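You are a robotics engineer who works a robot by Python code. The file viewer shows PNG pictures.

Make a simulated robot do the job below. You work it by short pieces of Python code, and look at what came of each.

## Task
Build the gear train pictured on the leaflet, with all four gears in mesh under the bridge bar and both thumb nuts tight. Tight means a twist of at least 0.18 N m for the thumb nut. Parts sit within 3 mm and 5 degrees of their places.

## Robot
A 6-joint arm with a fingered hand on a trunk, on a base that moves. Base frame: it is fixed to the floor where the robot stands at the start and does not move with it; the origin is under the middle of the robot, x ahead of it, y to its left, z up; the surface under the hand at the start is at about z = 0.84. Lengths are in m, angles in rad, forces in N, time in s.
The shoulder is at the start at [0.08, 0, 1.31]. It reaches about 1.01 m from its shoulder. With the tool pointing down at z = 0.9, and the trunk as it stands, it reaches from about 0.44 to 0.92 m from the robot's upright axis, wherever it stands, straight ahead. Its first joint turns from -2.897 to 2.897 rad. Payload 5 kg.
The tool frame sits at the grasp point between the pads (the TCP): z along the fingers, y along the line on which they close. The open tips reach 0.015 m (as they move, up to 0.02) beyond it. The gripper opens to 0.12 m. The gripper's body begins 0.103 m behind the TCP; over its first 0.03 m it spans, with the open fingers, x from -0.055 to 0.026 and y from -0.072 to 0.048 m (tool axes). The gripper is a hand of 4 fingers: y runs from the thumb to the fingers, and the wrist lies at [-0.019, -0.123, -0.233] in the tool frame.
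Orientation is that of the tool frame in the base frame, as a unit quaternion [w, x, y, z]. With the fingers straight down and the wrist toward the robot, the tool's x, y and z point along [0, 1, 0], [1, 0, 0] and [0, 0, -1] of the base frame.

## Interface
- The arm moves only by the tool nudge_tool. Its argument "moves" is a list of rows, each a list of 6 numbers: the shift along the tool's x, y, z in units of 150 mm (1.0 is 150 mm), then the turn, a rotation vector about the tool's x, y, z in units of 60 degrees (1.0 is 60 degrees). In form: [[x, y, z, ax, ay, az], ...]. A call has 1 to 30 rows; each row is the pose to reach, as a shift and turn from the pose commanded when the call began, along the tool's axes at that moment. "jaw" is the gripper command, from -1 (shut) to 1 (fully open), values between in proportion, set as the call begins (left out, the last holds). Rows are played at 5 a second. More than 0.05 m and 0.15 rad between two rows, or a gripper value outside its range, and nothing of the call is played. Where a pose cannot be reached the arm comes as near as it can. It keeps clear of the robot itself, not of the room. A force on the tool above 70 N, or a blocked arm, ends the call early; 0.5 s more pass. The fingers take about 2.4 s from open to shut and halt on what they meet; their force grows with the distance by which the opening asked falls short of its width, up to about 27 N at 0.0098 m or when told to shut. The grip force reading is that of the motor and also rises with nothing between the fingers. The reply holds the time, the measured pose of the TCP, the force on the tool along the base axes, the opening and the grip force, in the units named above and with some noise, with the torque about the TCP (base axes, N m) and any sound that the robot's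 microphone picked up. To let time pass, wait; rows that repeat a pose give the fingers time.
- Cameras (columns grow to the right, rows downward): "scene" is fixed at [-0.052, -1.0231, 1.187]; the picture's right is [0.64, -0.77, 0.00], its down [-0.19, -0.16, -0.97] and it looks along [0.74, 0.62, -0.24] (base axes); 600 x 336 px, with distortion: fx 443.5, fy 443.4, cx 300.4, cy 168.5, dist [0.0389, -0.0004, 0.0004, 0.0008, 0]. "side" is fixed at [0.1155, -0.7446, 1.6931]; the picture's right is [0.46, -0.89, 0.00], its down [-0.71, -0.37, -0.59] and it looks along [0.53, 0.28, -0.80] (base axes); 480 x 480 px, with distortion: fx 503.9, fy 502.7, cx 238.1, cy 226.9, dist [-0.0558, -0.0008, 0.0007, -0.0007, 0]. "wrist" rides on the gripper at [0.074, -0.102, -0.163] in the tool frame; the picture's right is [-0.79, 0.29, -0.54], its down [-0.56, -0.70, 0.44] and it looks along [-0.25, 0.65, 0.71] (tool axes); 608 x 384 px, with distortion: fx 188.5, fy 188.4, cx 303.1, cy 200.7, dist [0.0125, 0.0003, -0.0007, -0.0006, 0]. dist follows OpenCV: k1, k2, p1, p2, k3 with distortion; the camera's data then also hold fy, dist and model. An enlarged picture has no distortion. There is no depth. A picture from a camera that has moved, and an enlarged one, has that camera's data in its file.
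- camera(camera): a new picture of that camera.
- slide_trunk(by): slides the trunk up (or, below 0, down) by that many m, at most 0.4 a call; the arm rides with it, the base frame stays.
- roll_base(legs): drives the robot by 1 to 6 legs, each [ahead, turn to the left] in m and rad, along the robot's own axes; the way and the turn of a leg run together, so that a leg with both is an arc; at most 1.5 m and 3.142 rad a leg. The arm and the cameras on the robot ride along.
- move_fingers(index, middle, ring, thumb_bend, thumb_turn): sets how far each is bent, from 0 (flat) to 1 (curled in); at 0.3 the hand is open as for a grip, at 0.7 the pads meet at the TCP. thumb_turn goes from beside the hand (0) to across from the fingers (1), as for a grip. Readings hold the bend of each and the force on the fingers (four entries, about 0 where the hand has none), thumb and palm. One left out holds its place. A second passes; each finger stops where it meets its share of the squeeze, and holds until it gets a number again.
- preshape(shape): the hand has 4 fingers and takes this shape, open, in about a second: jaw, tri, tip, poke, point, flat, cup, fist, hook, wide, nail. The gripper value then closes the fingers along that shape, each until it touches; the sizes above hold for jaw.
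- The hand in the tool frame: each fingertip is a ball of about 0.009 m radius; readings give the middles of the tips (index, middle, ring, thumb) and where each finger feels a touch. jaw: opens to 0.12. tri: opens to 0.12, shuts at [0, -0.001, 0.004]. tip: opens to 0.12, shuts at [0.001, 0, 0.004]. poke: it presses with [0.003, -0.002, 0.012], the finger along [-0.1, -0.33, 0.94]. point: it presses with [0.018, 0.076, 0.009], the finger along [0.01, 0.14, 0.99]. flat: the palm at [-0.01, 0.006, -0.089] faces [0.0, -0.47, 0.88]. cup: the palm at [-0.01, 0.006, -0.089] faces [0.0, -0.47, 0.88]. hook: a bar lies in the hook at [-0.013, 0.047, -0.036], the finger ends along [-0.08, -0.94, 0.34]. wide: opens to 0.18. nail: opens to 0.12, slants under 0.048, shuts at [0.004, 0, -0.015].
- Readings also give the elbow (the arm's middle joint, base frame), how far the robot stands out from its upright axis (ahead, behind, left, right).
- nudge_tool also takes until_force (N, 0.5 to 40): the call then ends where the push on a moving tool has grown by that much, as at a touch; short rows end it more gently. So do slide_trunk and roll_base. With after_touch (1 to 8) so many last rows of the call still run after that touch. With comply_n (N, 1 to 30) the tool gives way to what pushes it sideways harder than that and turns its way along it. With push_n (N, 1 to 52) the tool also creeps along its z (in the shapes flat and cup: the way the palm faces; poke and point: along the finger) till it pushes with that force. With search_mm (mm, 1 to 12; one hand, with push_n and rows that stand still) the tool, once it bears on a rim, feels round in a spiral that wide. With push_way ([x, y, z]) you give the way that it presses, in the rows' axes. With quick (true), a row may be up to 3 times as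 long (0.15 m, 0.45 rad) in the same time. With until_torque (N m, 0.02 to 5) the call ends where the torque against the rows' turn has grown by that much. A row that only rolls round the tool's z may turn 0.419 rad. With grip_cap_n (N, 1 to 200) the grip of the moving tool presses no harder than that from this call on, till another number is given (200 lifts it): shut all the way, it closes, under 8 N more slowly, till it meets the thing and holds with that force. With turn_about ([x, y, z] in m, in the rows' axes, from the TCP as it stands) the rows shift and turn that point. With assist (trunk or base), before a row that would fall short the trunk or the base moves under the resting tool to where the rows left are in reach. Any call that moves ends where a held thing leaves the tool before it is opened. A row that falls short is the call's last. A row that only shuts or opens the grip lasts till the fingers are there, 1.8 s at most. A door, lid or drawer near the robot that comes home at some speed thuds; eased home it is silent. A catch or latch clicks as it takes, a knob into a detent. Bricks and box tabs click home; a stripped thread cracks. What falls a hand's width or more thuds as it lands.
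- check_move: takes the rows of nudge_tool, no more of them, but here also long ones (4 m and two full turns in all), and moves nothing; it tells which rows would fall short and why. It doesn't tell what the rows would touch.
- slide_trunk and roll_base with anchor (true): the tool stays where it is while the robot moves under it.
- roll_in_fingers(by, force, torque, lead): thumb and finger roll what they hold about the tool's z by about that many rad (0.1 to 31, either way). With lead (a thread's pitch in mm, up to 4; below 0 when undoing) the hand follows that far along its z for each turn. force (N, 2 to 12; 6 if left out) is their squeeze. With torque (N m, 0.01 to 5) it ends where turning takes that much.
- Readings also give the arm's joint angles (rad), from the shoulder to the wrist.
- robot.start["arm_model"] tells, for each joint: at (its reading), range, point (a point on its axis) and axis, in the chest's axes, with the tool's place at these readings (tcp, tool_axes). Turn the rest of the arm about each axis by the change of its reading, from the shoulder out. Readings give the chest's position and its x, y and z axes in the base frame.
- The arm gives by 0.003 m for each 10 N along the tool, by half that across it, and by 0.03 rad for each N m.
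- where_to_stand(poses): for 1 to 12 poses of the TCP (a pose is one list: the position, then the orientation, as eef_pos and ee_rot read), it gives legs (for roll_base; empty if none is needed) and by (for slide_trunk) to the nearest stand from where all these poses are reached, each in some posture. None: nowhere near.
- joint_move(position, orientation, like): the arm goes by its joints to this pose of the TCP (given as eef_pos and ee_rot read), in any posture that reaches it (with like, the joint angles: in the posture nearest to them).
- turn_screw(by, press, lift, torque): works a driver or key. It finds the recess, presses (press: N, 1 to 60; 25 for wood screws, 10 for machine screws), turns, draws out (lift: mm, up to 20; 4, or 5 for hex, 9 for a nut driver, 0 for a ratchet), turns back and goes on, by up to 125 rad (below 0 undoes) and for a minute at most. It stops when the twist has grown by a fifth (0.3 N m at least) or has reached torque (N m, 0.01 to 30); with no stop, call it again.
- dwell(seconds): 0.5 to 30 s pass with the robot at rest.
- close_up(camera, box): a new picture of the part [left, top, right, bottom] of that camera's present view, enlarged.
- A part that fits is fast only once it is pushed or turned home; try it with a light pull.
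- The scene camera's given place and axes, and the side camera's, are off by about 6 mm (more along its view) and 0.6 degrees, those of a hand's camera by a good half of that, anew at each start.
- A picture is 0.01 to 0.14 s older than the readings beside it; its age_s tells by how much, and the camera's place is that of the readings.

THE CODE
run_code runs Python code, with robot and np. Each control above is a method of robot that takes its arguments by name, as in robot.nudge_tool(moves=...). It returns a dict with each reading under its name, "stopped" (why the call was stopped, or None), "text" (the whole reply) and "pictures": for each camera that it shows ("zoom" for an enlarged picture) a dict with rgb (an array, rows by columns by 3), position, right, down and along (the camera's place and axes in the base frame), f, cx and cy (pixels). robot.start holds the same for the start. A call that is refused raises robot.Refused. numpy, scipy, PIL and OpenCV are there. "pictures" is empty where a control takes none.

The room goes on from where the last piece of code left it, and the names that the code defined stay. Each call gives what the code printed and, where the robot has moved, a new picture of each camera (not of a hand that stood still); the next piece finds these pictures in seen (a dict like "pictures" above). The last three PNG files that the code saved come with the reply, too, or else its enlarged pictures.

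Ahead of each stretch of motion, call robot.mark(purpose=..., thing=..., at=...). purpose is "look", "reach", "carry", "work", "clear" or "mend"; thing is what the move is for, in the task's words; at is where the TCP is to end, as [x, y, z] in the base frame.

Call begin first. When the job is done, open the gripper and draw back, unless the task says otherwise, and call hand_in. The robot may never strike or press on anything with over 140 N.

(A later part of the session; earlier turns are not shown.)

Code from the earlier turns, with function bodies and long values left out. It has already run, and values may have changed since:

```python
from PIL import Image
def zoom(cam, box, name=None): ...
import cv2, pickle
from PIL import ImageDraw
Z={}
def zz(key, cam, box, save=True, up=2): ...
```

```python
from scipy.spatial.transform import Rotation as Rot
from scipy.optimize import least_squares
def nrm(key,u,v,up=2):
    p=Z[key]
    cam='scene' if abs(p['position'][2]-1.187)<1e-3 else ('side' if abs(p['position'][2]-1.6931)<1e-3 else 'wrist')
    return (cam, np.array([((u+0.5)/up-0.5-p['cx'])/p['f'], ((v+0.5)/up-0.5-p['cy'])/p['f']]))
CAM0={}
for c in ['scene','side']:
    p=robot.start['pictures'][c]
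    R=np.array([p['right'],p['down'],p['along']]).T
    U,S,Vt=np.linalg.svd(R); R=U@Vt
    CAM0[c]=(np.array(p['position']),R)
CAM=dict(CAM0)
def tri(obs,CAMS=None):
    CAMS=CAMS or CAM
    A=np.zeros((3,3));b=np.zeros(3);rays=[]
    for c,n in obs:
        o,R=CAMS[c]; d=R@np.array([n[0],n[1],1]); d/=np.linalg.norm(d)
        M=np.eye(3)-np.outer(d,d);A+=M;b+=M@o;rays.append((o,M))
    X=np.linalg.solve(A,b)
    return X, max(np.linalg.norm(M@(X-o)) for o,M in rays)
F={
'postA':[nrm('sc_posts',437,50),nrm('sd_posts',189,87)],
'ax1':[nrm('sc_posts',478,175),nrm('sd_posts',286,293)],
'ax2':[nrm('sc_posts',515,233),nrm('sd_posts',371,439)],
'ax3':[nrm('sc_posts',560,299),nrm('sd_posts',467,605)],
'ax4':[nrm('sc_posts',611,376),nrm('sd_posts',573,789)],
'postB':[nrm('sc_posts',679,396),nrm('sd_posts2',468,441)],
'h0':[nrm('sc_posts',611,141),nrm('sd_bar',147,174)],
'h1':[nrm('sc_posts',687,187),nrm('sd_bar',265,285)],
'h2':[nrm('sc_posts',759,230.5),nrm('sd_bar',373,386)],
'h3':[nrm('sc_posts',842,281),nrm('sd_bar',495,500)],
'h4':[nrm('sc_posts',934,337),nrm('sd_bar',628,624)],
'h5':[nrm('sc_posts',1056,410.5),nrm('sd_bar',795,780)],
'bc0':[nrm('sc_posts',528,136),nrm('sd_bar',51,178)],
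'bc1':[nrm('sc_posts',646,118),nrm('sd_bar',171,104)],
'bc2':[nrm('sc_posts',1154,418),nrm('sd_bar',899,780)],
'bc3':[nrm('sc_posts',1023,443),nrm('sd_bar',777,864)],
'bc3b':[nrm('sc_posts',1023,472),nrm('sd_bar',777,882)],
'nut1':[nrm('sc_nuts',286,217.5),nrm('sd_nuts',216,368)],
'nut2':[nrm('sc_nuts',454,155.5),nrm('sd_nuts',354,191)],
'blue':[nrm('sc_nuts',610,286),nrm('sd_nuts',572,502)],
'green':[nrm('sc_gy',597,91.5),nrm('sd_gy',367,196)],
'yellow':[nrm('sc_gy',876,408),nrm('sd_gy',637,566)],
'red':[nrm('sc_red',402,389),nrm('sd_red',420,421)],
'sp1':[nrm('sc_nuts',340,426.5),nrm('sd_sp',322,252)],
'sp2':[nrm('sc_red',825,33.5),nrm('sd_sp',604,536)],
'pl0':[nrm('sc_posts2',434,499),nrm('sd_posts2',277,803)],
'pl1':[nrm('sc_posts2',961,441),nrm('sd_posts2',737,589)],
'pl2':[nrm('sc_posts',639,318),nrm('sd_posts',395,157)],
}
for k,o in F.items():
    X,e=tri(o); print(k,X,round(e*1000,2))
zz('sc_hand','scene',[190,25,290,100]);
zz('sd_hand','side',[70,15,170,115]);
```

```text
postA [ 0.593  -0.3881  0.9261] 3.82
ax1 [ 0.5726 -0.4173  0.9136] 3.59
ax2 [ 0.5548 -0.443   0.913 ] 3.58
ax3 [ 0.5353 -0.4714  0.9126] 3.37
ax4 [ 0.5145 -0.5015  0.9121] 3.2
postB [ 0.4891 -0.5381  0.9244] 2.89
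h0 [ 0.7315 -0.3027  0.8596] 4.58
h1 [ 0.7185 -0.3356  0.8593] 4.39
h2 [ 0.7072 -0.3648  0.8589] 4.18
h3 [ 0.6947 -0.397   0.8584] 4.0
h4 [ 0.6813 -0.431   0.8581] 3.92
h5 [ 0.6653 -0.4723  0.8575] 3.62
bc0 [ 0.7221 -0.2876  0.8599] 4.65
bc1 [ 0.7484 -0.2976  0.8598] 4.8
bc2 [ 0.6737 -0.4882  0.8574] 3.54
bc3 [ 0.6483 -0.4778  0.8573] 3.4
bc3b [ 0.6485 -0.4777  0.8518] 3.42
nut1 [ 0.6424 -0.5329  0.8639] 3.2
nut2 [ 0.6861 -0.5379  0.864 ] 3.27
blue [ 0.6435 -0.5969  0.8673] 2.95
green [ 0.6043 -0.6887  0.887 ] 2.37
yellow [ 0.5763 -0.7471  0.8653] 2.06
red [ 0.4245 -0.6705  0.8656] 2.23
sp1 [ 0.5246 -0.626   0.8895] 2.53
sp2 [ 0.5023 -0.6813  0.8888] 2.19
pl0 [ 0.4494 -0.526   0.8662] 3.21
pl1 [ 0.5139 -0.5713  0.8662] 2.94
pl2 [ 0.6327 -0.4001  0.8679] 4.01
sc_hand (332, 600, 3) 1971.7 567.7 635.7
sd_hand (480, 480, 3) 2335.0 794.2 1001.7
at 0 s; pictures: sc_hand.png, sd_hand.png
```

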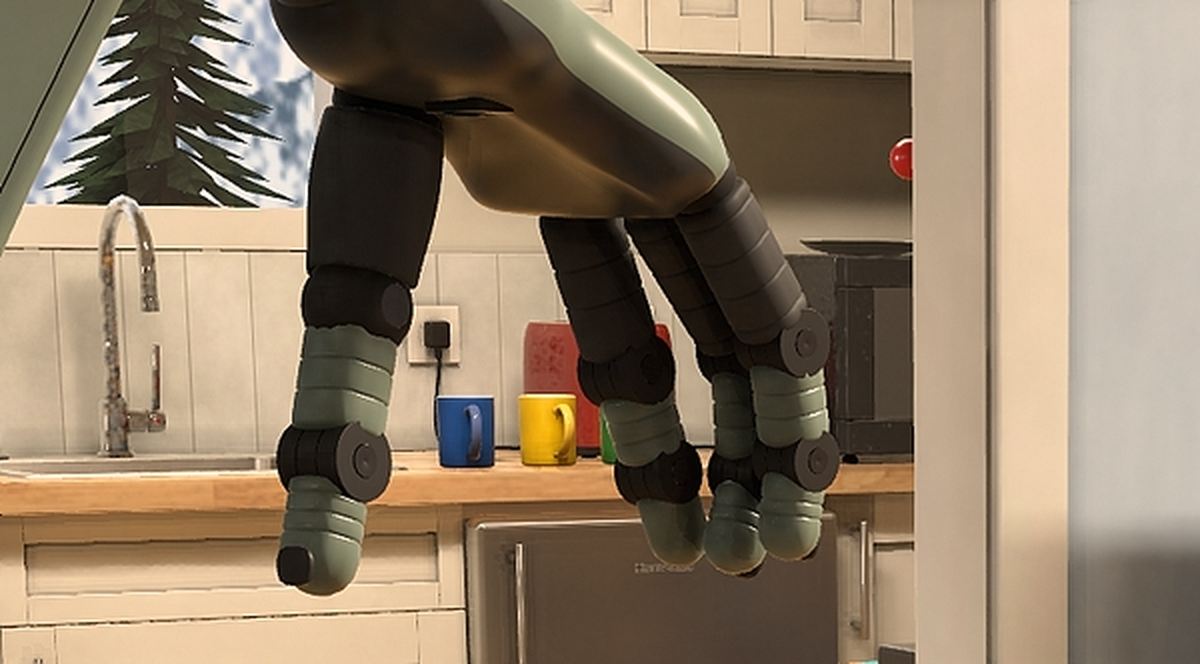

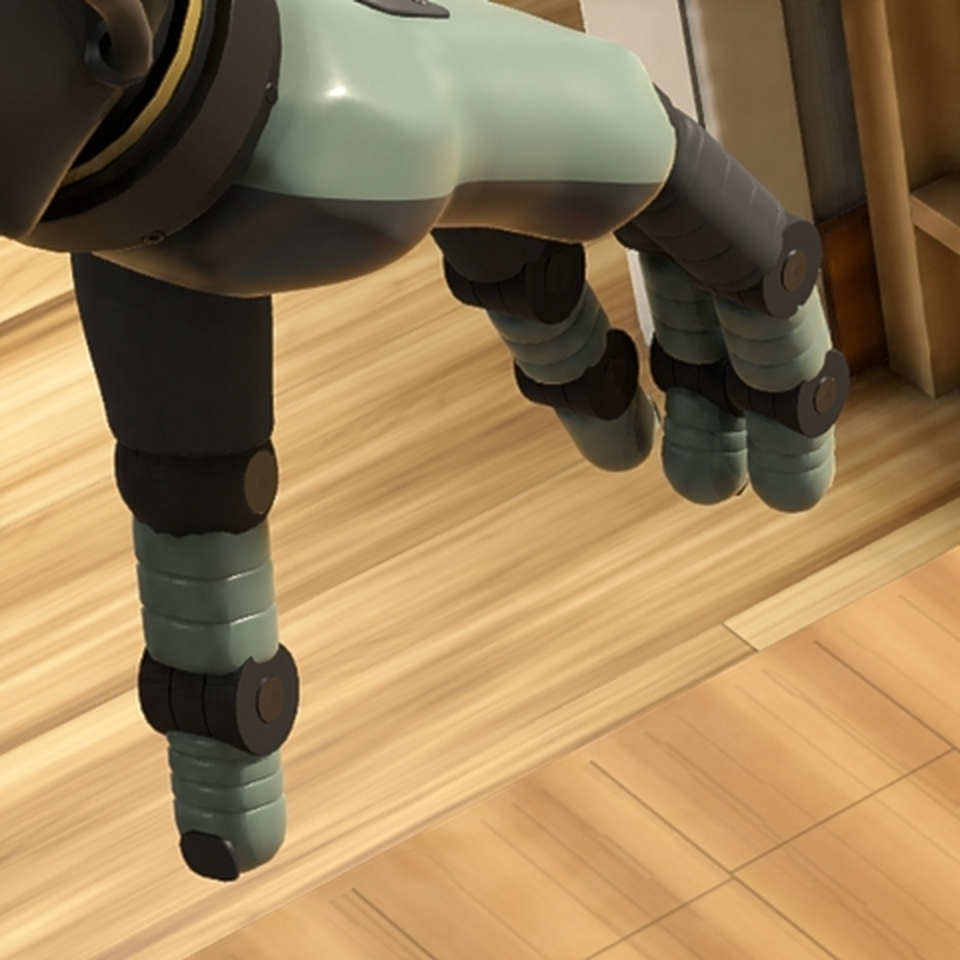

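```python
def q2R(q): return Rot.from_quat([q[1],q[2],q[3],q[0]]).as_matrix()
def R2q(R):
    x,y,z,w=Rot.from_matrix(R).as_quat(); return [w,x,y,z]
def tipsW(r):
    R=q2R(r['ee_rot']); return np.array(r['eef_pos'])+np.array(r['fingertips'])@R.T
print(robot.start['text'])
T=tipsW(robot.start); print(T)
KN=[] # known points (X, obs, sigma)
for X,a,b in zip(T,[(676,535),(735,543),(790,530),(322,557)],[(616,432),(704,464),(790,470),(232,823)]):
    o=[nrm('sc_hand',*a),nrm('sd_hand',*b)]
    print(tri(o)[0]-X, tri(o)[1])
    KN.append((X,o,0.0012))
def cams_from(x):
    out={}
    for i,c in enumerate(['scene','side']):
        o,R=CAM0[c]; out[c]=(o+R@x[6*i:6*i+3], R@Rot.from_rotvec(x[6*i+3:6*i+6]).as_matrix())
    return out
def rayres(C,X,ob):
    c,n=ob; o,R=C[c]; Y=R.T@(X-o); return (Y[:2]/Y[2]-n)*Y[2]
LEVEL=[['postA','postB'],['ax1','ax2','ax3','ax4'],['h0','h1','h2','h3','h4','h5','bc0','bc1','bc2','bc3'],['nut1','nut2'],['sp1','sp2'],['pl0','pl1','pl2']]
def bundle(verbose=True):
    global CAM,PT
    keys=list(F)
    def res(x):
        C=cams_from(x); r=[]
        for i in range(2):
            r+=list(x[6*i:6*i+3]/np.array([.004,.004,.007])); r+=list(x[6*i+3:6*i+6]/0.007)
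        P={k:tri(F[k],C)[0] for k in keys}
        for k in keys:
            for ob in F[k]: r+=list(rayres(C,P[k],ob)/0.00025)
        for g in LEVEL:
            z=np.array([P[k][2] for k in g]); r+=list((z-z.mean())/0.0003)
        for X,o,s in KN:
            for ob in o: r+=list(rayres(C,X,ob)/s)
        return np.array(r)
    s=least_squares(res,np.zeros(12),x_scale=0.005)
    CAM=cams_from(s.x); PT={k:tri(F[k])[0] for k in keys}
    if verbose:
        print(s.x,s.cost)
        for k in keys: print(k,PT[k],round(tri(F[k])[1]*1000,2))
        for X,o,sg in KN: print([np.round(rayres(CAM,X,ob)*1000,1) for ob in o])
    return s
s=bundle()
def proj(key,X,up=2):
    p=Z[key]; c=nrm(key,0,0)[0]; o,R=CAM[c]; Y=R.T@(np.array(X)-o)
    return np.array([(Y[0]/Y[2]*p['f']+p['cx']+0.5)*up-0.5,(Y[1]/Y[2]*p['f']+p['cy']+0.5)*up-0.5]), p['f']*up/Y[2]
def overlay(key,balls=[],pts=[],name=None,up=2):
    im=Image.fromarray(Z[key]['rgb']); im=im.resize((im.width*up,im.height*up),Image.LANCZOS); d=ImageDraw.Draw(im)
    for X,r in balls:
        (u,v),sc=proj(key,X,up); d.ellipse([u-r*sc,v-r*sc,u+r*sc,v+r*sc],outline=(255,0,255))
    for X in pts:
        (u,v),sc=proj(key,X,up); d.ellipse([u-1.5,v-1.5,u+1.5,v+1.5],fill=(0,255,255))
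    im.save(name or key+'_o.png')
overlay('sc_hand',[(X,0.009) for X in T]);overlay('sd_hand',[(X,0.009) for X in T])
```

```text
time: 0.0
eef_pos: [0.6925, -0.1826, 1.1144]
ee_rot: [0.002, 0.707, 0.707, 0.001]
force: [0.1, 0.2, -0.2]
torque: [0.0, -0.01, -0.01]
grip_width: 0.1196
grip_force: 0.0
shape: jaw
bend: [0.3, 0.3, 0.3, 0.3, 0.97]
finger forces: [0.0, 0.0, 0.1, 0.0, 0.0, 0.1]
fingertips: [[0.0085, 0.0688, 0.0043], [-0.0135, 0.0687, 0.005], [-0.0366, 0.0695, -0.0002], [0.0005, -0.0694, 0.0016]]
joint angles: [0.393, 0.843, 0.0, 1.792, 0.258, -2.011, -0.206]
elbow: [0.3854, -0.1287, 1.0673]
trunk travel left (down, up): [-0.589, 0.251]
robot x, y, heading: [-0.0004, -0.002, -0.004]
stands out: [0.784, 0.296, 0.338, 0.338]
chest position: [0.0001, -0.0009, 1.3108]
chest axes: [[1.0, 0.0, -0.0001], [0.0, 1.0, 0.0001], [0.0001, -0.0001, 1.0]]
[[ 0.7613 -0.1741  1.1104]
 [ 0.7612 -0.1961  1.1097]
 [ 0.762  -0.2192  1.1149]
 [ 0.6231 -0.1821  1.1125]]
[-0.0097 -0.0088  0.0054] 0.004605889356896145
[-0.0076 -0.0077  0.0045] 0.0037385595444121697
[-0.0069 -0.0052  0.0036] 0.0037007597645229142
[-0.0063 -0.0077  0.004 ] 0.0037878866641799106
[-0.0014 -0.0012  0.003  -0.0026  0.0061 -0.0056  0.0005  0.0002 -0.0055  0.0002 -0.0031 -0.0035] 7.682961334927454
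postA [ 0.5964 -0.3862  0.9228] 0.04
ax1 [ 0.5756 -0.416   0.9106] 0.06
ax2 [ 0.5574 -0.4421  0.9103] 0.08
ax3 [ 0.5375 -0.4708  0.9103] 0.04
ax4 [ 0.5162 -0.5013  0.9102] 0.05
postB [ 0.4904 -0.5383  0.9229] 0.02
h0 [ 0.7373 -0.2993  0.8549] 0.0
h1 [ 0.7238 -0.3328  0.855 ] 0.0
h2 [ 0.712  -0.3625  0.8549] 0.05
h3 [ 0.6991 -0.3951  0.8548] 0.05
h4 [ 0.6853 -0.4296  0.8549] 0.06
h5 [ 0.6687 -0.4714  0.8548] 0.01
bc0 [ 0.7279 -0.284   0.8551] 0.0
bc1 [ 0.7544 -0.2941  0.855 ] 0.19
bc2 [ 0.6771 -0.4874  0.8549] 0.01
bc3 [ 0.6515 -0.477   0.8547] 0.18
bc3b [ 0.6517 -0.477   0.8492] 0.18
nut1 [ 0.6451 -0.5327  0.8619] 0.05
nut2 [ 0.6893 -0.5375  0.8619] 0.01
blue [ 0.6458 -0.5971  0.866 ] 0.04
green [ 0.6056 -0.6895  0.8867] 0.07
yellow [ 0.577  -0.7483  0.8658] 0.0
red [ 0.4245 -0.672   0.8661] 0.08
sp1 [ 0.5255 -0.6268  0.8889] 0.02
sp2 [ 0.5027 -0.6825  0.8889] 0.01
pl0 [ 0.4505 -0.5265  0.8649] 0.01
pl1 [ 0.5151 -0.5719  0.8651] 0.01
pl2 [ 0.6364 -0.3985  0.8645] 0.06
[array([0.7, 0.7]), array([-0.2, -0.1])]
[array([-1. ,  0.1]), array([-0.2,  0.1])]
[array([ 0.2, -0.4]), array([1.1, 0.5])]
[array([-0.8, -0.5]), array([-0. , -0.8])]
at 0 s; pictures: sc_hand_o.png, sd_hand_o.png
```

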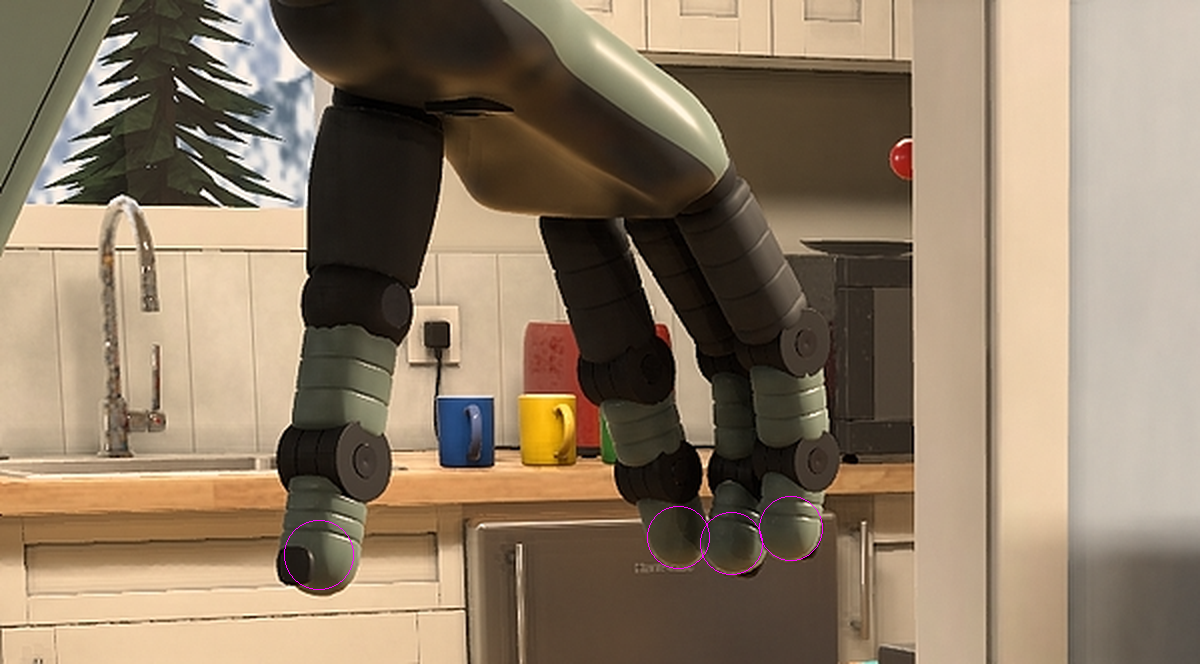

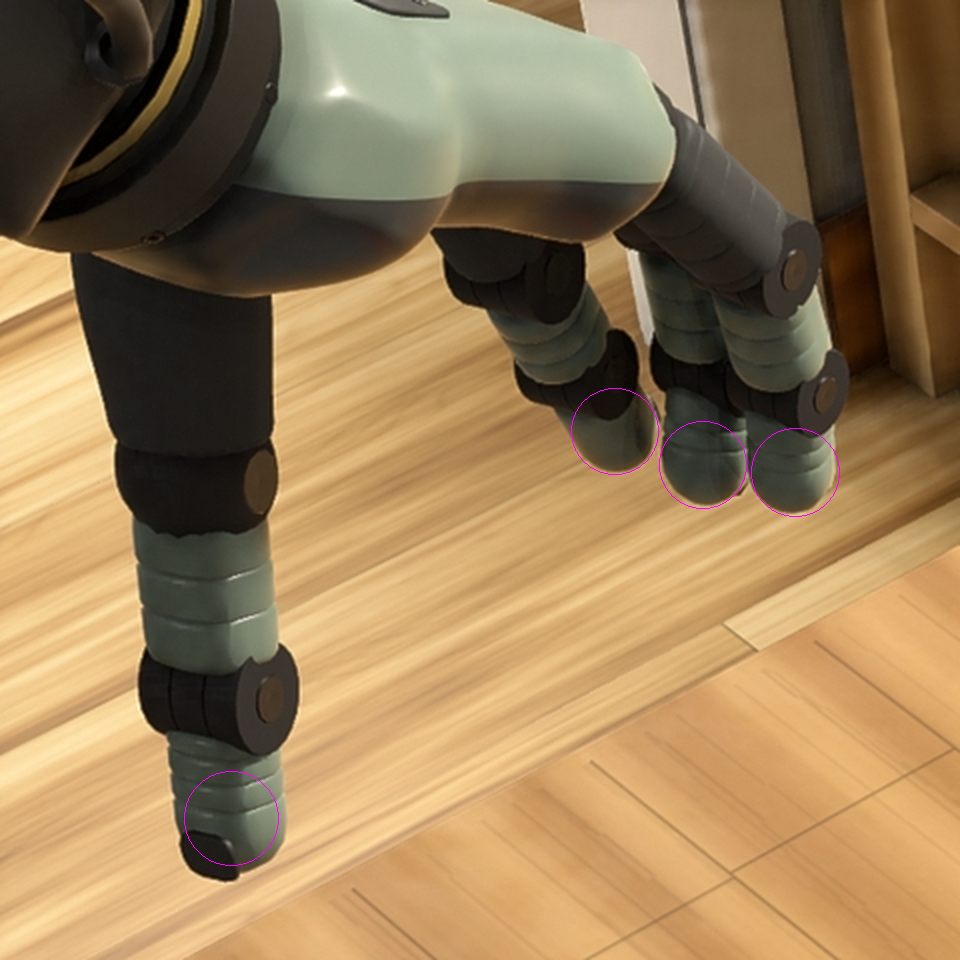

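```python
def onz(key,u,v,z,up=2):
    c,n=nrm(key,u,v,up); o,R=CAM[c]; d=R@np.array([n[0],n[1],1]); return o+d*(z-o[2])/d[2]
def zat(key,xy,v,up=2):
    zs=np.linspace(0.83,1.0,1701); vs=np.array([proj(key,[xy[0],xy[1],z],up)[0][1] for z in zs]); return zs[np.argmin(abs(vs-v))]
def dia(key,X,w): return w/proj(key,X)[1]*1000
print('post',dia('sc_posts',PT['postB'],40),'axle',dia('sc_posts',PT['ax4'],38),'shoulder',dia('sc_posts',PT['ax4'],79))
print('bar hole',dia('sd_bar',PT['h5'],42),dia('sd_bar',PT['h3'],40),dia('sd_bar',PT['h0'],39),'big',dia('sd_bar',PT['h4'],91))
print('spacer',dia('sd_sp',PT['sp2'],103),dia('sd_sp',PT['sp2'],47))
print('green hub',dia('sd_gy',PT['green'],96),dia('sd_gy',PT['green'],42))
print('red hole',dia('sd_red',PT['red'],46),'nut',dia('sd_nuts',PT['nut1'],152),dia('sd_nuts',PT['nut1'],39))
print('shoulders',zat('sc_posts',PT['ax1'],422),zat('sc_posts',PT['ax2'],434),zat('sc_posts',PT['ax3'],457),zat('sc_posts',PT['ax4'],485))
print('thread start',zat('sc_posts',PT['postB'],478))
print('mat', zat('sc_red',PT['sp2'],307))
ks=['postA','ax1','ax2','ax3','ax4','postB']
print([round(np.linalg.norm(PT[a][:2]-PT[b][:2])*1000,2) for a,b in zip(ks,ks[1:])])
hs=['h0','h1','h2','h3','h4','h5']
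print([round(np.linalg.norm(PT[a][:2]-PT[b][:2])*1000,2) for a,b in zip(hs,hs[1:])])
d=PT['postA']-PT['postB']; print(np.degrees(np.arctan2(d[1],d[0])))
d=PT['h0']-PT['h5']; print(np.degrees(np.arctan2(d[1],d[0])))
def topview(key,c,z,half=0.035,res=0.0001):
    n=int(2*half/res); g=(np.arange(n)-n/2+0.5)*res
    xx,yy=np.meshgrid(g,-g); P=np.stack([c[0]+xx,c[1]+yy,np.full_like(xx,z)],-1)
    p=Z[key]; cam=nrm(key,0,0)[0]; o,R=CAM[cam]; Y=(P-o)@R
    u=(Y[...,0]/Y[...,2]*p['f']+p['cx']).astype(np.float32); v=(Y[...,1]/Y[...,2]*p['f']+p['cy']).astype(np.float32)
    return cv2.remap(p['rgb'],u,v,cv2.INTER_CUBIC)
ims=[topview(k,PT[g],z) for k,g,z in [('sd_gy','yellow',0.866),('sd_nuts','blue',0.866),('sd_red','red',0.866),('sd_gy','green',0.857)]]
im=np.vstack([np.hstack(ims[:2]),np.hstack(ims[2:])]); Image.fromarray((255*(im/255.)**0.7).astype(np.uint8)).save('top.png')
def Rdown(az): # tool y at azimuth az (deg), z down
    a=np.radians(az); y=np.array([np.cos(a),np.sin(a),0]); z=np.array([0,0,-1.]); return np.array([np.cross(y,z),y,z]).T
poses=[list(PT['yellow'])+R2q(Rdown(-50)), list(PT['green'])+R2q(Rdown(-50)), list(PT['red'])+R2q(Rdown(-45)), list(PT['ax1']+[0,0,.05])+R2q(Rdown(-35)), list(PT['h2'])+R2q(Rdown(-21))]
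poses=[[float(v) for v in p] for p in poses]
print(robot.where_to_stand(poses=poses)['text'])
```

```text
post 5.834609516656036 axle 5.870362377796388 shoulder 12.204174416997754
bar hole 7.291764116262315 7.1914561302383575 7.3134343650682325 big 16.104822076845075
spacer 15.049938039645816 6.867447454984013
green hub 14.924528656823545 6.5294812873603005
red hole 6.632857246608908 nut 25.55846010580646 6.557762790305604
shoulders 0.8653 0.8745999999999999 0.8833 0.8923
thread start 0.9102
mat 0.8492999999999999
[np.float64(36.36), np.float64(31.75), np.float64(35.03), np.float64(37.13), np.float64(45.15)]
[np.float64(36.13), np.float64(31.94), np.float64(35.07), np.float64(37.14), np.float64(45.03)]
55.13118509987473
68.29077773450872
legs: [[0.0, -1.25], [0.2372, 0.0], [0.0, 1.25]]
by: 0.0
at 0 s; pictures: scene, wrist, side, top.png
```

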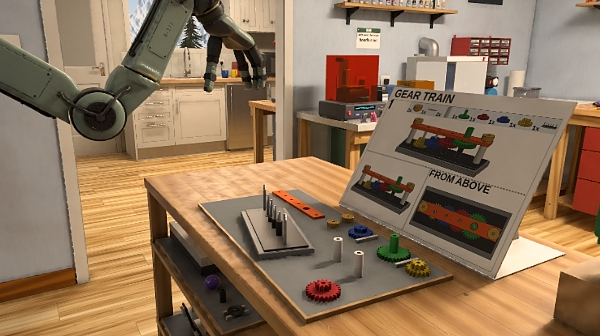

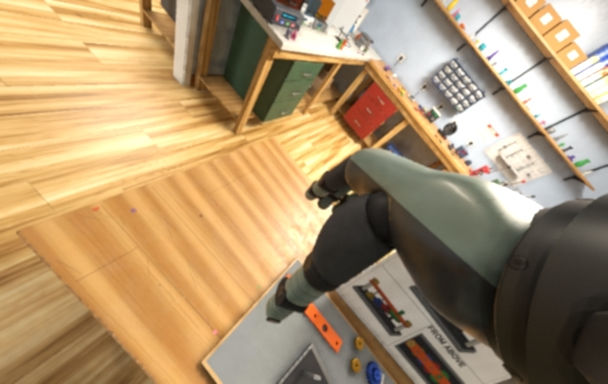

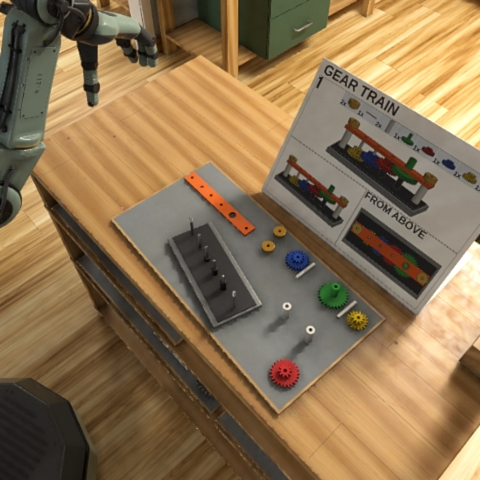

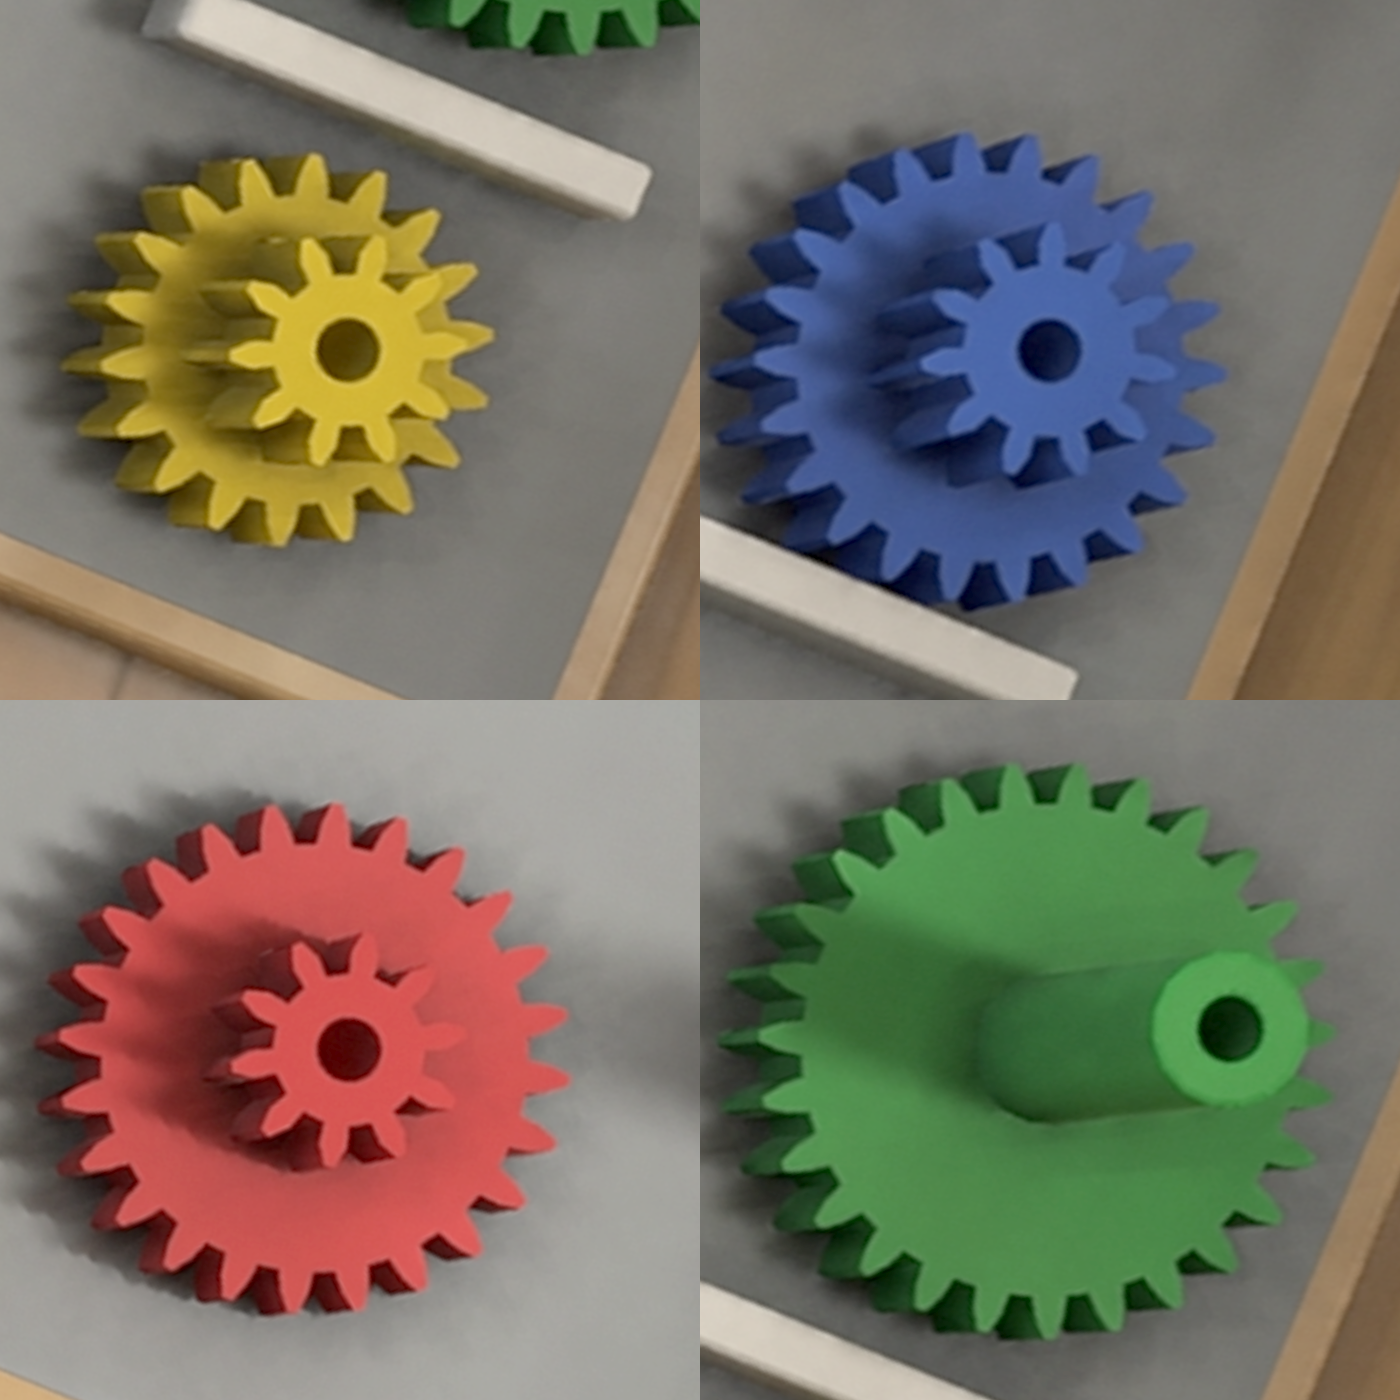

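```python
def rawn(c,u,v):
    p=robot.start['pictures'][c]
    K=np.array([[p['f'],0,p['cx']],[0,p['fy'],p['cy']],[0,0,1]])
    return (c,cv2.undistortPoints(np.array([[[u,v]]],float),K,p['dist'])[0,0])
def rawz(c,u,v,z):
    _,n=rawn(c,u,v); o,R=CAM[c]; d=R@np.array([n[0],n[1],1]); return o+d*(z-o[2])/d[2]
print('table corner',tri([rawn('scene',144,179),rawn('side',27,172)]))
print('table edge',rawz('side',30,175,.84),rawz('side',180,340,.84),rawz('side',305,475,.84),rawz('scene',144,179,.84),rawz('scene',283,333,.84))
print('mat',rawz('side',111,219,.849),rawz('side',278,412,.849),rawz('side',385,319,.849),rawz('side',209,162,.849))
print('leaflet TL',tri([rawn('scene',395,86),rawn('side',324,58)]),'BL',tri([rawn('scene',339,205),rawn('side',262,191)]),'BR',tri([rawn('scene',494,279),rawn('side',417,314)]))
AM=robot.start['arm_model']
at=np.array(AM['at']);PTS=np.array(AM['point']);AX=np.array(AM['axis']);RG=np.array(AM['range'])
R0=np.array(AM['tool_axes']).T; 
print(R0, q2R(robot.start['ee_rot']))
def fk(q):
    R=np.eye(3);t=np.zeros(3);pts=[]
    for i in range(7):
        pts.append(R@PTS[i]+t)
        if i==2: continue
        Ri=Rot.from_rotvec(AX[i]/np.linalg.norm(AX[i])*(q[i]-at[i])).as_matrix()
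        t=t+R@(PTS[i]-Ri@PTS[i]);R=R@Ri
    return R@np.array(AM['tcp'])+t,R@R0,pts
def ik(p,R,base=(0,0,0),h=1.3108,q0=None):
    Rb=Rot.from_euler('z',base[2]).as_matrix(); ob=np.array([base[0],base[1],h])
    pc=Rb.T@(np.array(p)-ob);Rc=Rb.T@R
    idx=[0,1,3,4,5,6]
    def full(x): q=np.zeros(7);q[idx]=x;return q
    def res(x):
        a,b,_=fk(full(x));return np.r_[a-pc,0.3*Rot.from_matrix(b@Rc.T).as_rotvec()]
    x0=np.clip((at if q0 is None else q0)[idx],RG[idx,0]+1e-3,RG[idx,1]-1e-3)
    s=least_squares(res,x0,bounds=(RG[idx,0],RG[idx,1]))
    q=full(s.x);return q,np.linalg.norm(s.fun),[Rb@x+ob for x in fk(q)[2]]
def arc(d,t):
    return (d*np.sin(t)/t, d*(1-np.cos(t))/t, t)
for base in [(0,0,-0.9),arc(0.1,-0.9),arc(0.12,-1.1),(0.06,-0.12,-1.1)]:
    print('base',np.round(base,3))
    for nm,dz,az in [('yellow',0,-50),('green',0,-50),('red',0,-55),('blue',0,-45),('ax1',0,-35),('postA',0.06,-35),('postB',0,-35),('h3',0,-21.7),('nut2',0,-35)]:
        q,e,pts=ik(PT[nm]+[0,0,dz],Rdown(az),base); print('  ',nm,np.round(q,2),round(e,4),np.round(pts[3],2))
```

```text
table corner (array([0.5718, 0.0396, 0.8612]), np.float64(0.000993312694504892))
table edge [0.5804 0.0461 0.84  ] [ 0.3968 -0.4765  0.84  ] [ 0.2936 -0.7693  0.84  ] [0.6113 0.1089 0.84  ] [ 0.3251 -0.6823  0.84  ]
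mat [ 0.5593 -0.2045  0.849 ] [ 0.3602 -0.6902  0.849 ] [ 0.6061 -0.7937  0.849 ] [ 0.8013 -0.3059  0.849 ]
leaflet TL (array([ 0.9282, -0.5029,  1.1173]), np.float64(0.00034387437157418725)) BL (array([ 0.7843, -0.4509,  0.842 ]), np.float64(0.0004988225440419136)) BR (array([ 0.6481, -0.8448,  0.8423]), np.float64(7.967462446113696e-05))
[[ 0.0001  1.      0.004 ]
 [ 1.     -0.0001 -0.0002]
 [-0.0002  0.004  -1.    ]] [[ 0.      1.      0.0042]
 [ 1.      0.     -0.0014]
 [-0.0014  0.0042 -1.    ]]
base [ 0.   0.  -0.9]
   yellow [ 0.05  1.19  0.    0.21  0.06 -0.72 -0.1 ] 0.0186 [ 0.28 -0.38  1.2 ]
   green [-0.03  1.06  0.    0.56 -0.   -0.97  0.01] 0.0 [ 0.29 -0.35  1.14]
   red [ 0.16  0.62  0.    1.36  0.06 -1.33 -0.1 ] 0.0 [ 0.18 -0.3   1.  ]
   blue [-0.15  0.87  0.    0.88 -0.02 -1.1   0.04] 0.0 [ 0.3  -0.29  1.08]
   ax1 [-0.27  0.47  0.    1.76  0.01 -1.59 -0.01] 0.0 [ 0.23 -0.19  0.97]
   postA [-0.35  0.58  0.    1.83 -0.03 -1.76  0.04] 0.0 [ 0.27 -0.2   0.99]
   postB [ 0.01  0.53  0.    1.69  0.18 -1.6  -0.23] 0.0 [ 0.2  -0.25  0.98]
   h3 [-0.38  0.65  0.    1.27  0.09 -1.27 -0.14] 0.0 [ 0.29 -0.2   1.01]
   nut2 [-0.23  0.86  0.    0.89  0.04 -1.1  -0.07] 0.0 [ 0.31 -0.27  1.07]
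base [ 0.087 -0.042 -0.9  ]
   yellow [ 0.12  0.81  0.    1.    0.1  -1.17 -0.15] 0.0 [ 0.3  -0.38  1.06]
   green [ 0.03  0.72  0.    1.23  0.04 -1.3  -0.06] 0.0 [ 0.31 -0.34  1.03]
   red [ 0.27  0.44  0.    1.67  0.13 -1.47 -0.18] 0.0 [ 0.22 -0.3   0.96]
   blue [-0.1   0.59  0.    1.4   0.01 -1.35 -0.01] 0.0 [ 0.32 -0.29  0.99]
   ax1 [-0.23  0.28  0.    2.08  0.03 -1.71 -0.04] 0.0 [ 0.25 -0.2   0.93]
   postA [-0.32  0.41  0.    2.15 -0.02 -1.92  0.02] 0.0 [ 0.3  -0.21  0.95]
   postB [ 0.1   0.36  0.    1.99  0.24 -1.74 -0.28] 0.0 [ 0.23 -0.26  0.94]
   h3 [-0.36  0.41  0.    1.67  0.1  -1.45 -0.14] 0.0 [ 0.31 -0.21  0.95]
   nut2 [-0.19  0.58  0.    1.41  0.06 -1.35 -0.09] 0.0 [ 0.33 -0.27  0.99]
base [ 0.097 -0.06  -1.1  ]
   yellow [-0.11  0.74  0.    1.13  0.08 -1.23 -0.12] 0.0 [ 0.3  -0.38  1.04]
   green [-0.2   0.67  0.    1.32  0.02 -1.35 -0.03] 0.0 [ 0.31 -0.35  1.02]
   red [ 0.05  0.39  0.    1.76  0.11 -1.5  -0.16] 0.0 [ 0.21 -0.3   0.95]
   blue [-0.34  0.55  0.    1.47 -0.01 -1.38  0.02] 0.0 [ 0.31 -0.3   0.98]
   ax1 [-0.49  0.25  0.    2.12 -0.   -1.73  0.  ] 0.0 [ 0.25 -0.21  0.93]
   postA [-0.58  0.39  0.    2.19 -0.06 -1.93  0.05] 0.0 [ 0.3  -0.23  0.95]
   postB [-0.14  0.32  0.    2.05  0.21 -1.76 -0.25] 0.0 [ 0.23 -0.27  0.94]
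   h3 [-0.61  0.39  0.    1.71  0.07 -1.46 -0.1 ] 0.0 [ 0.3  -0.22  0.95]
   nut2 [-0.43  0.54  0.    1.48  0.04 -1.37 -0.05] 0.0 [ 0.32 -0.28  0.98]
base [ 0.06 -0.12 -1.1 ]
   yellow [-0.21  0.66  0.    1.27  0.01 -1.29 -0.01] 0.0 [ 0.27 -0.41  1.01]
   green [-0.31  0.62  0.    1.42 -0.05 -1.39  0.08] 0.0 [ 0.29 -0.38  1.  ]
   red [-0.08  0.31  0.    1.88  0.03 -1.54 -0.05] 0.0 [ 0.18 -0.33  0.93]
   blue [-0.46  0.53  0.    1.52 -0.09 -1.4   0.13] 0.0 [ 0.29 -0.33  0.98]
   ax1 [-0.67  0.26  0.    2.12 -0.11 -1.73  0.12] 0.0 [ 0.22 -0.25  0.93]
   postA [-0.75  0.4   0.    2.16 -0.17 -1.93  0.15] 0.0 [ 0.28 -0.26  0.95]
   postB [-0.3   0.28  0.    2.13  0.12 -1.77 -0.13] 0.0 [ 0.2  -0.3   0.93]
   h3 [-0.75  0.41  0.    1.68 -0.02 -1.44  0.02] 0.0 [ 0.28 -0.26  0.95]
   nut2 [-0.55  0.53  0.    1.49 -0.04 -1.38  0.06] 0.0 [ 0.3  -0.32  0.98]
at 0 s; pictures: none, as the robot has not moved
```

```python
from scipy.spatial.transform import Slerp
LAST=robot.start
LOG=[]
def show(r,full=False):
    global LAST
    LAST=r; LOG.append(r['text'])
    if full: print(r['text']); return r
    R=q2R(r['ee_rot'])
    print('t',r['time'],'pos',r['eef_pos'],'az %.2f'%np.degrees(np.arctan2(R[1,1],R[0,1])),'zax',np.round(R[:2,2],4),'F',r['force'],'T',r['torque'],'w',r['grip_width'],'gf',r['grip_force'],'ff',r['finger forces'],'stop',r['stopped'])
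    known=('time','eef_pos','ee_rot','force','torque','grip_width','grip_force','shape','bend','finger forces','fingertips','joint angles','elbow','trunk travel','robot x','stands out','chest ')
    for l in r['text'].split('\n'):
        if not l.startswith(known): print('   |',l)
    return r
def pose(): return np.array(LAST['eef_pos']),q2R(LAST['ee_rot'])
def path_rows(wps,R1=None,vmax=0.2,blend=0.03,rot_span=(0,1),hold=0,acc=0.5,nmin=2,start=None):
    p0,R0_=start or pose(); R1=R0_ if R1 is None else R1
    P=[p0]+[np.array(w,float) for w in wps]; D=[P[0]]
    for i in range(1,len(P)-1):
        a,b,c=P[i-1],P[i],P[i+1]; bl=blend[i-1] if hasattr(blend,'__len__') else blend
        la,lc=np.linalg.norm(b-a),np.linalg.norm(c-b)
        s=b+(a-b)/la*min(bl,la*(0.5 if i>1 else 0.9)); e=b+(c-b)/lc*min(bl,lc*(0.5 if i<len(P)-2 else 0.9))
        for t in np.linspace(0,1,12): D.append((1-t)**2*s+2*t*(1-t)*b+t*t*e)
    D.append(P[-1]); D=np.array(D)
    S=np.r_[0,np.cumsum(np.linalg.norm(np.diff(D,axis=0),axis=1)+1e-9)]; L=S[-1]
    rv=Rot.from_matrix(R0_.T@R1).as_rotvec(); ang=np.linalg.norm(rv)
    Tt=max(L/vmax+vmax/acc if L>vmax**2/acc else 2*np.sqrt(L/acc), ang/(0.5*(rot_span[1]-rot_span[0]))*1.2)
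    N=max(nmin,int(np.ceil(Tt/0.2)))
    while True:
        Tn=N*0.2; ta=min(vmax/acc,Tn/2); t=np.arange(1,N+1)*0.2; vv=1/(Tn-ta)
        u=np.where(t<ta,0.5*vv*t*t/ta,np.where(t>Tn-ta,1-0.5*vv*(Tn-t)**2/ta,vv*(t-ta/2)))
        pos=np.stack([np.interp(u*L,S,D[:,k]) for k in range(3)],1)
        w=np.clip((u-rot_span[0])/(rot_span[1]-rot_span[0]),0,1)
        rows=np.hstack([(pos-p0)@R0_/0.15,w[:,None]*rv/(np.pi/3)])
        dd=np.diff(np.vstack([np.zeros(6),rows]),axis=0)
        if np.linalg.norm(dd[:,:3],axis=1).max()*0.15<0.048 and np.linalg.norm(dd[:,3:],axis=1).max()*np.pi/3<0.14: break
        N+=1
    rows=rows.tolist(); rows+= [rows[-1]]*hold
    assert len(rows)<=30,len(rows)
    return rows
def go(wps,R1=None,vmax=0.2,blend=0.03,rot_span=(0,1),hold=0,acc=0.5,nmin=2,**kw):
    return show(robot.nudge_tool(moves=path_rows(wps,R1,vmax,blend,rot_span,hold,acc,nmin),**kw))
def jaw(w): return float(np.clip(w/0.12*2-1,-1,1))
def L3(x): return [round(float(v),4) for v in x]
robot.mark(purpose='reach',thing='yellow gear',at=L3(PT['yellow']+[0,0,0.005]))
show(robot.roll_base(legs=[[0.085,-0.7]]),True)
show(robot.preshape(shape='tip'),True)
```

```text
time: 2.7
eef_pos: [0.5008, -0.6068, 1.1139]
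ee_rot: [0.002, 0.903, 0.429, 0.001]
force: [0.5, 0.0, 0.6]
torque: [0.03, -0.03, 0.0]
grip_width: 0.1196
grip_force: 0.0
shape: jaw
bend: [0.3, 0.3, 0.3, 0.3, 0.97]
finger forces: [0.0, 0.0, 0.1, 0.0, 0.1, 0.0]
fingertips: [[0.0085, 0.0688, 0.0043], [-0.0135, 0.0687, 0.005], [-0.0366, 0.0695, -0.0002], [0.0005, -0.0694, 0.0016]]
joint angles: [0.393, 0.843, 0.0, 1.792, 0.258, -2.009, -0.206]
elbow: [0.2952, -0.3682, 1.066]
trunk travel left (down, up): [-0.589, 0.251]
robot x, y, heading: [0.0785, -0.0256, -0.68]
stands out: [0.784, 0.296, 0.338, 0.338]
chest position: [0.08, -0.0279, 1.3111]
chest axes: [[0.7747, -0.6323, 0.0], [0.6323, 0.7747, -0.0002], [0.0001, 0.0001, 1.0]]
time: 3.6
eef_pos: [0.5008, -0.6068, 1.114]
ee_rot: [0.002, 0.903, 0.429, 0.001]
force: [-0.3, 0.0, -0.7]
torque: [-0.02, 0.02, -0.01]
grip_width: 0.116
grip_force: 0.0
shape: tip
bend: [0.32, 0.9, 0.94, 0.3, 0.97]
finger forces: [0.0, 0.0, 0.0, 0.1, 0.1, 0.1]
fingertips: [[0.0008, 0.0636, 0.0052], [-0.0116, -0.0041, -0.0498], [-0.0329, -0.0086, -0.0628], [-0.0006, -0.0703, 0.0021]]
joint angles: [0.393, 0.843, 0.0, 1.792, 0.258, -2.009, -0.206]
elbow: [0.2982, -0.3676, 1.0667]
trunk travel left (down, up): [-0.589, 0.251]
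robot x, y, heading: [0.0784, -0.0255, -0.68]
stands out: [0.768, 0.296, 0.338, 0.338]
chest position: [0.0797, -0.0281, 1.3111]
chest axes: [[0.7749, -0.6321, 0.0], [0.6321, 0.7749, 0.0], [0.0, 0.0, 1.0]]
at 4 s; pictures: scene, wrist, side
```

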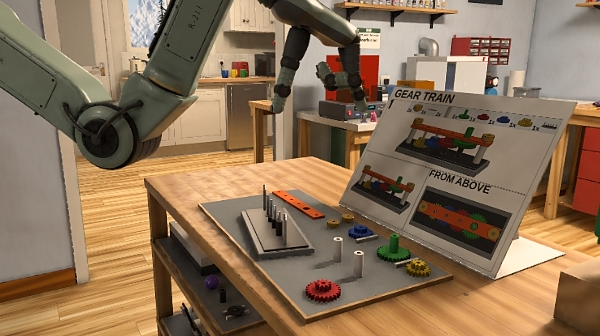

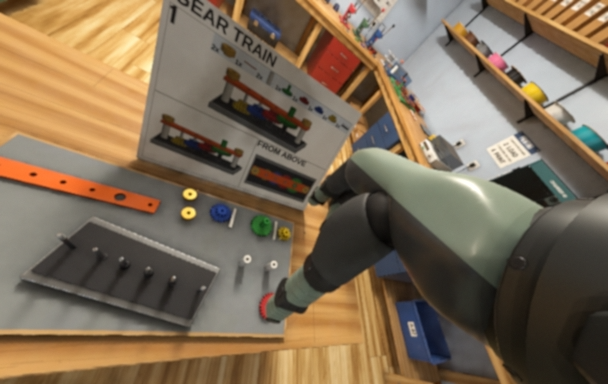

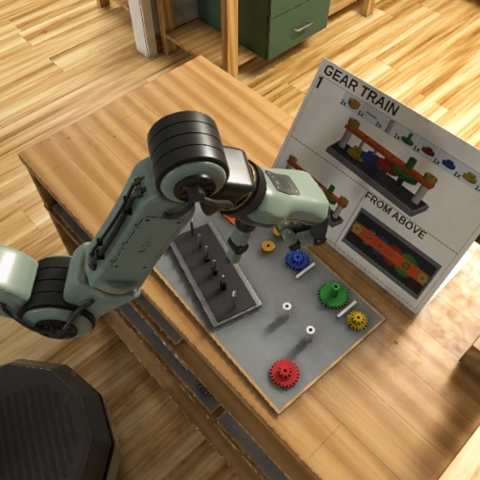

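```python
zz('sc_hand2','scene',[265,50,385,120],save=True);
KNH=[]
y=PT['yellow']
go([[y[0],y[1],0.97],[y[0],y[1],0.895]],Rdown(-51.3),blend=0.06,rot_span=(0,0.75),hold=1,jaw=jaw(0.040))
print(LAST['fingertips'],LAST['joint angles'],LAST['chest position'])
def rawproj(c,X):
    p=robot.start['pictures'][c]; o,R=CAM[c]; Y=R.T@(np.array(X)-o)
    K=np.array([[p['f'],0,p['cx']],[0,p['fy'],p['cy']],[0,0,1]])
    return cv2.projectPoints(Y[None],np.zeros(3),np.zeros(3),K,p['dist'])[0][0,0]
def look(key,X,cams=('scene','side'),save=True,s=1.0):
    for c in cams:
        u,v=rawproj(c,X); w,h=(50*s,28*s) if c=='scene' else (40*s,40*s)
        W,H=(600,336) if c=='scene' else (480,480)
        u=np.clip(u,w,W-w);v=np.clip(v,h,H-h)
        k=('sc_' if c=='scene' else 'sd_')+key
        Z[k]=zoom(c,[int(round(u-w)),int(round(v-h)),int(round(u-w))+int(2*w),int(round(v-h))+int(2*h)])
        if save: overlay(k,name=k+'.png')
look('y1',[y[0],y[1],0.885],save=False)
T=tipsW(LAST)
overlay('sc_y1',[(T[0],0.009),(T[3],0.01)]);overlay('sd_y1',[(T[0],0.009),(T[3],0.01)])
```

```text
sc_hand2 (332, 600, 3) 2108.5 183.2 562.1
t 6.0 pos [0.5752, -0.7472, 0.8958] az -51.32 zax [-0.0019 -0.0007] F [1.2, 0.1, 0.9] T [0.01, -0.01, 0.03] w 0.0407 gf 0.1 ff [0.0, 0.0, 0.0, 0.1, 0.0, 0.0] stop None
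   | joints allow a turn about the tool's z of: [1.047, -0.524]
[[-0.0011, 0.0295, 0.0048], [-0.0122, -0.0039, -0.0557], [-0.0338, -0.0086, -0.0654], [-0.0002, -0.0304, 0.0042]] [0.358, 0.885, 0.0, 0.939, 0.093, -1.185, -0.155] [0.0796, -0.0281, 1.3111]
at 6 s; pictures: scene, wrist, side, sc_hand2.png, sc_y1_o.png, sd_y1_o.png
```

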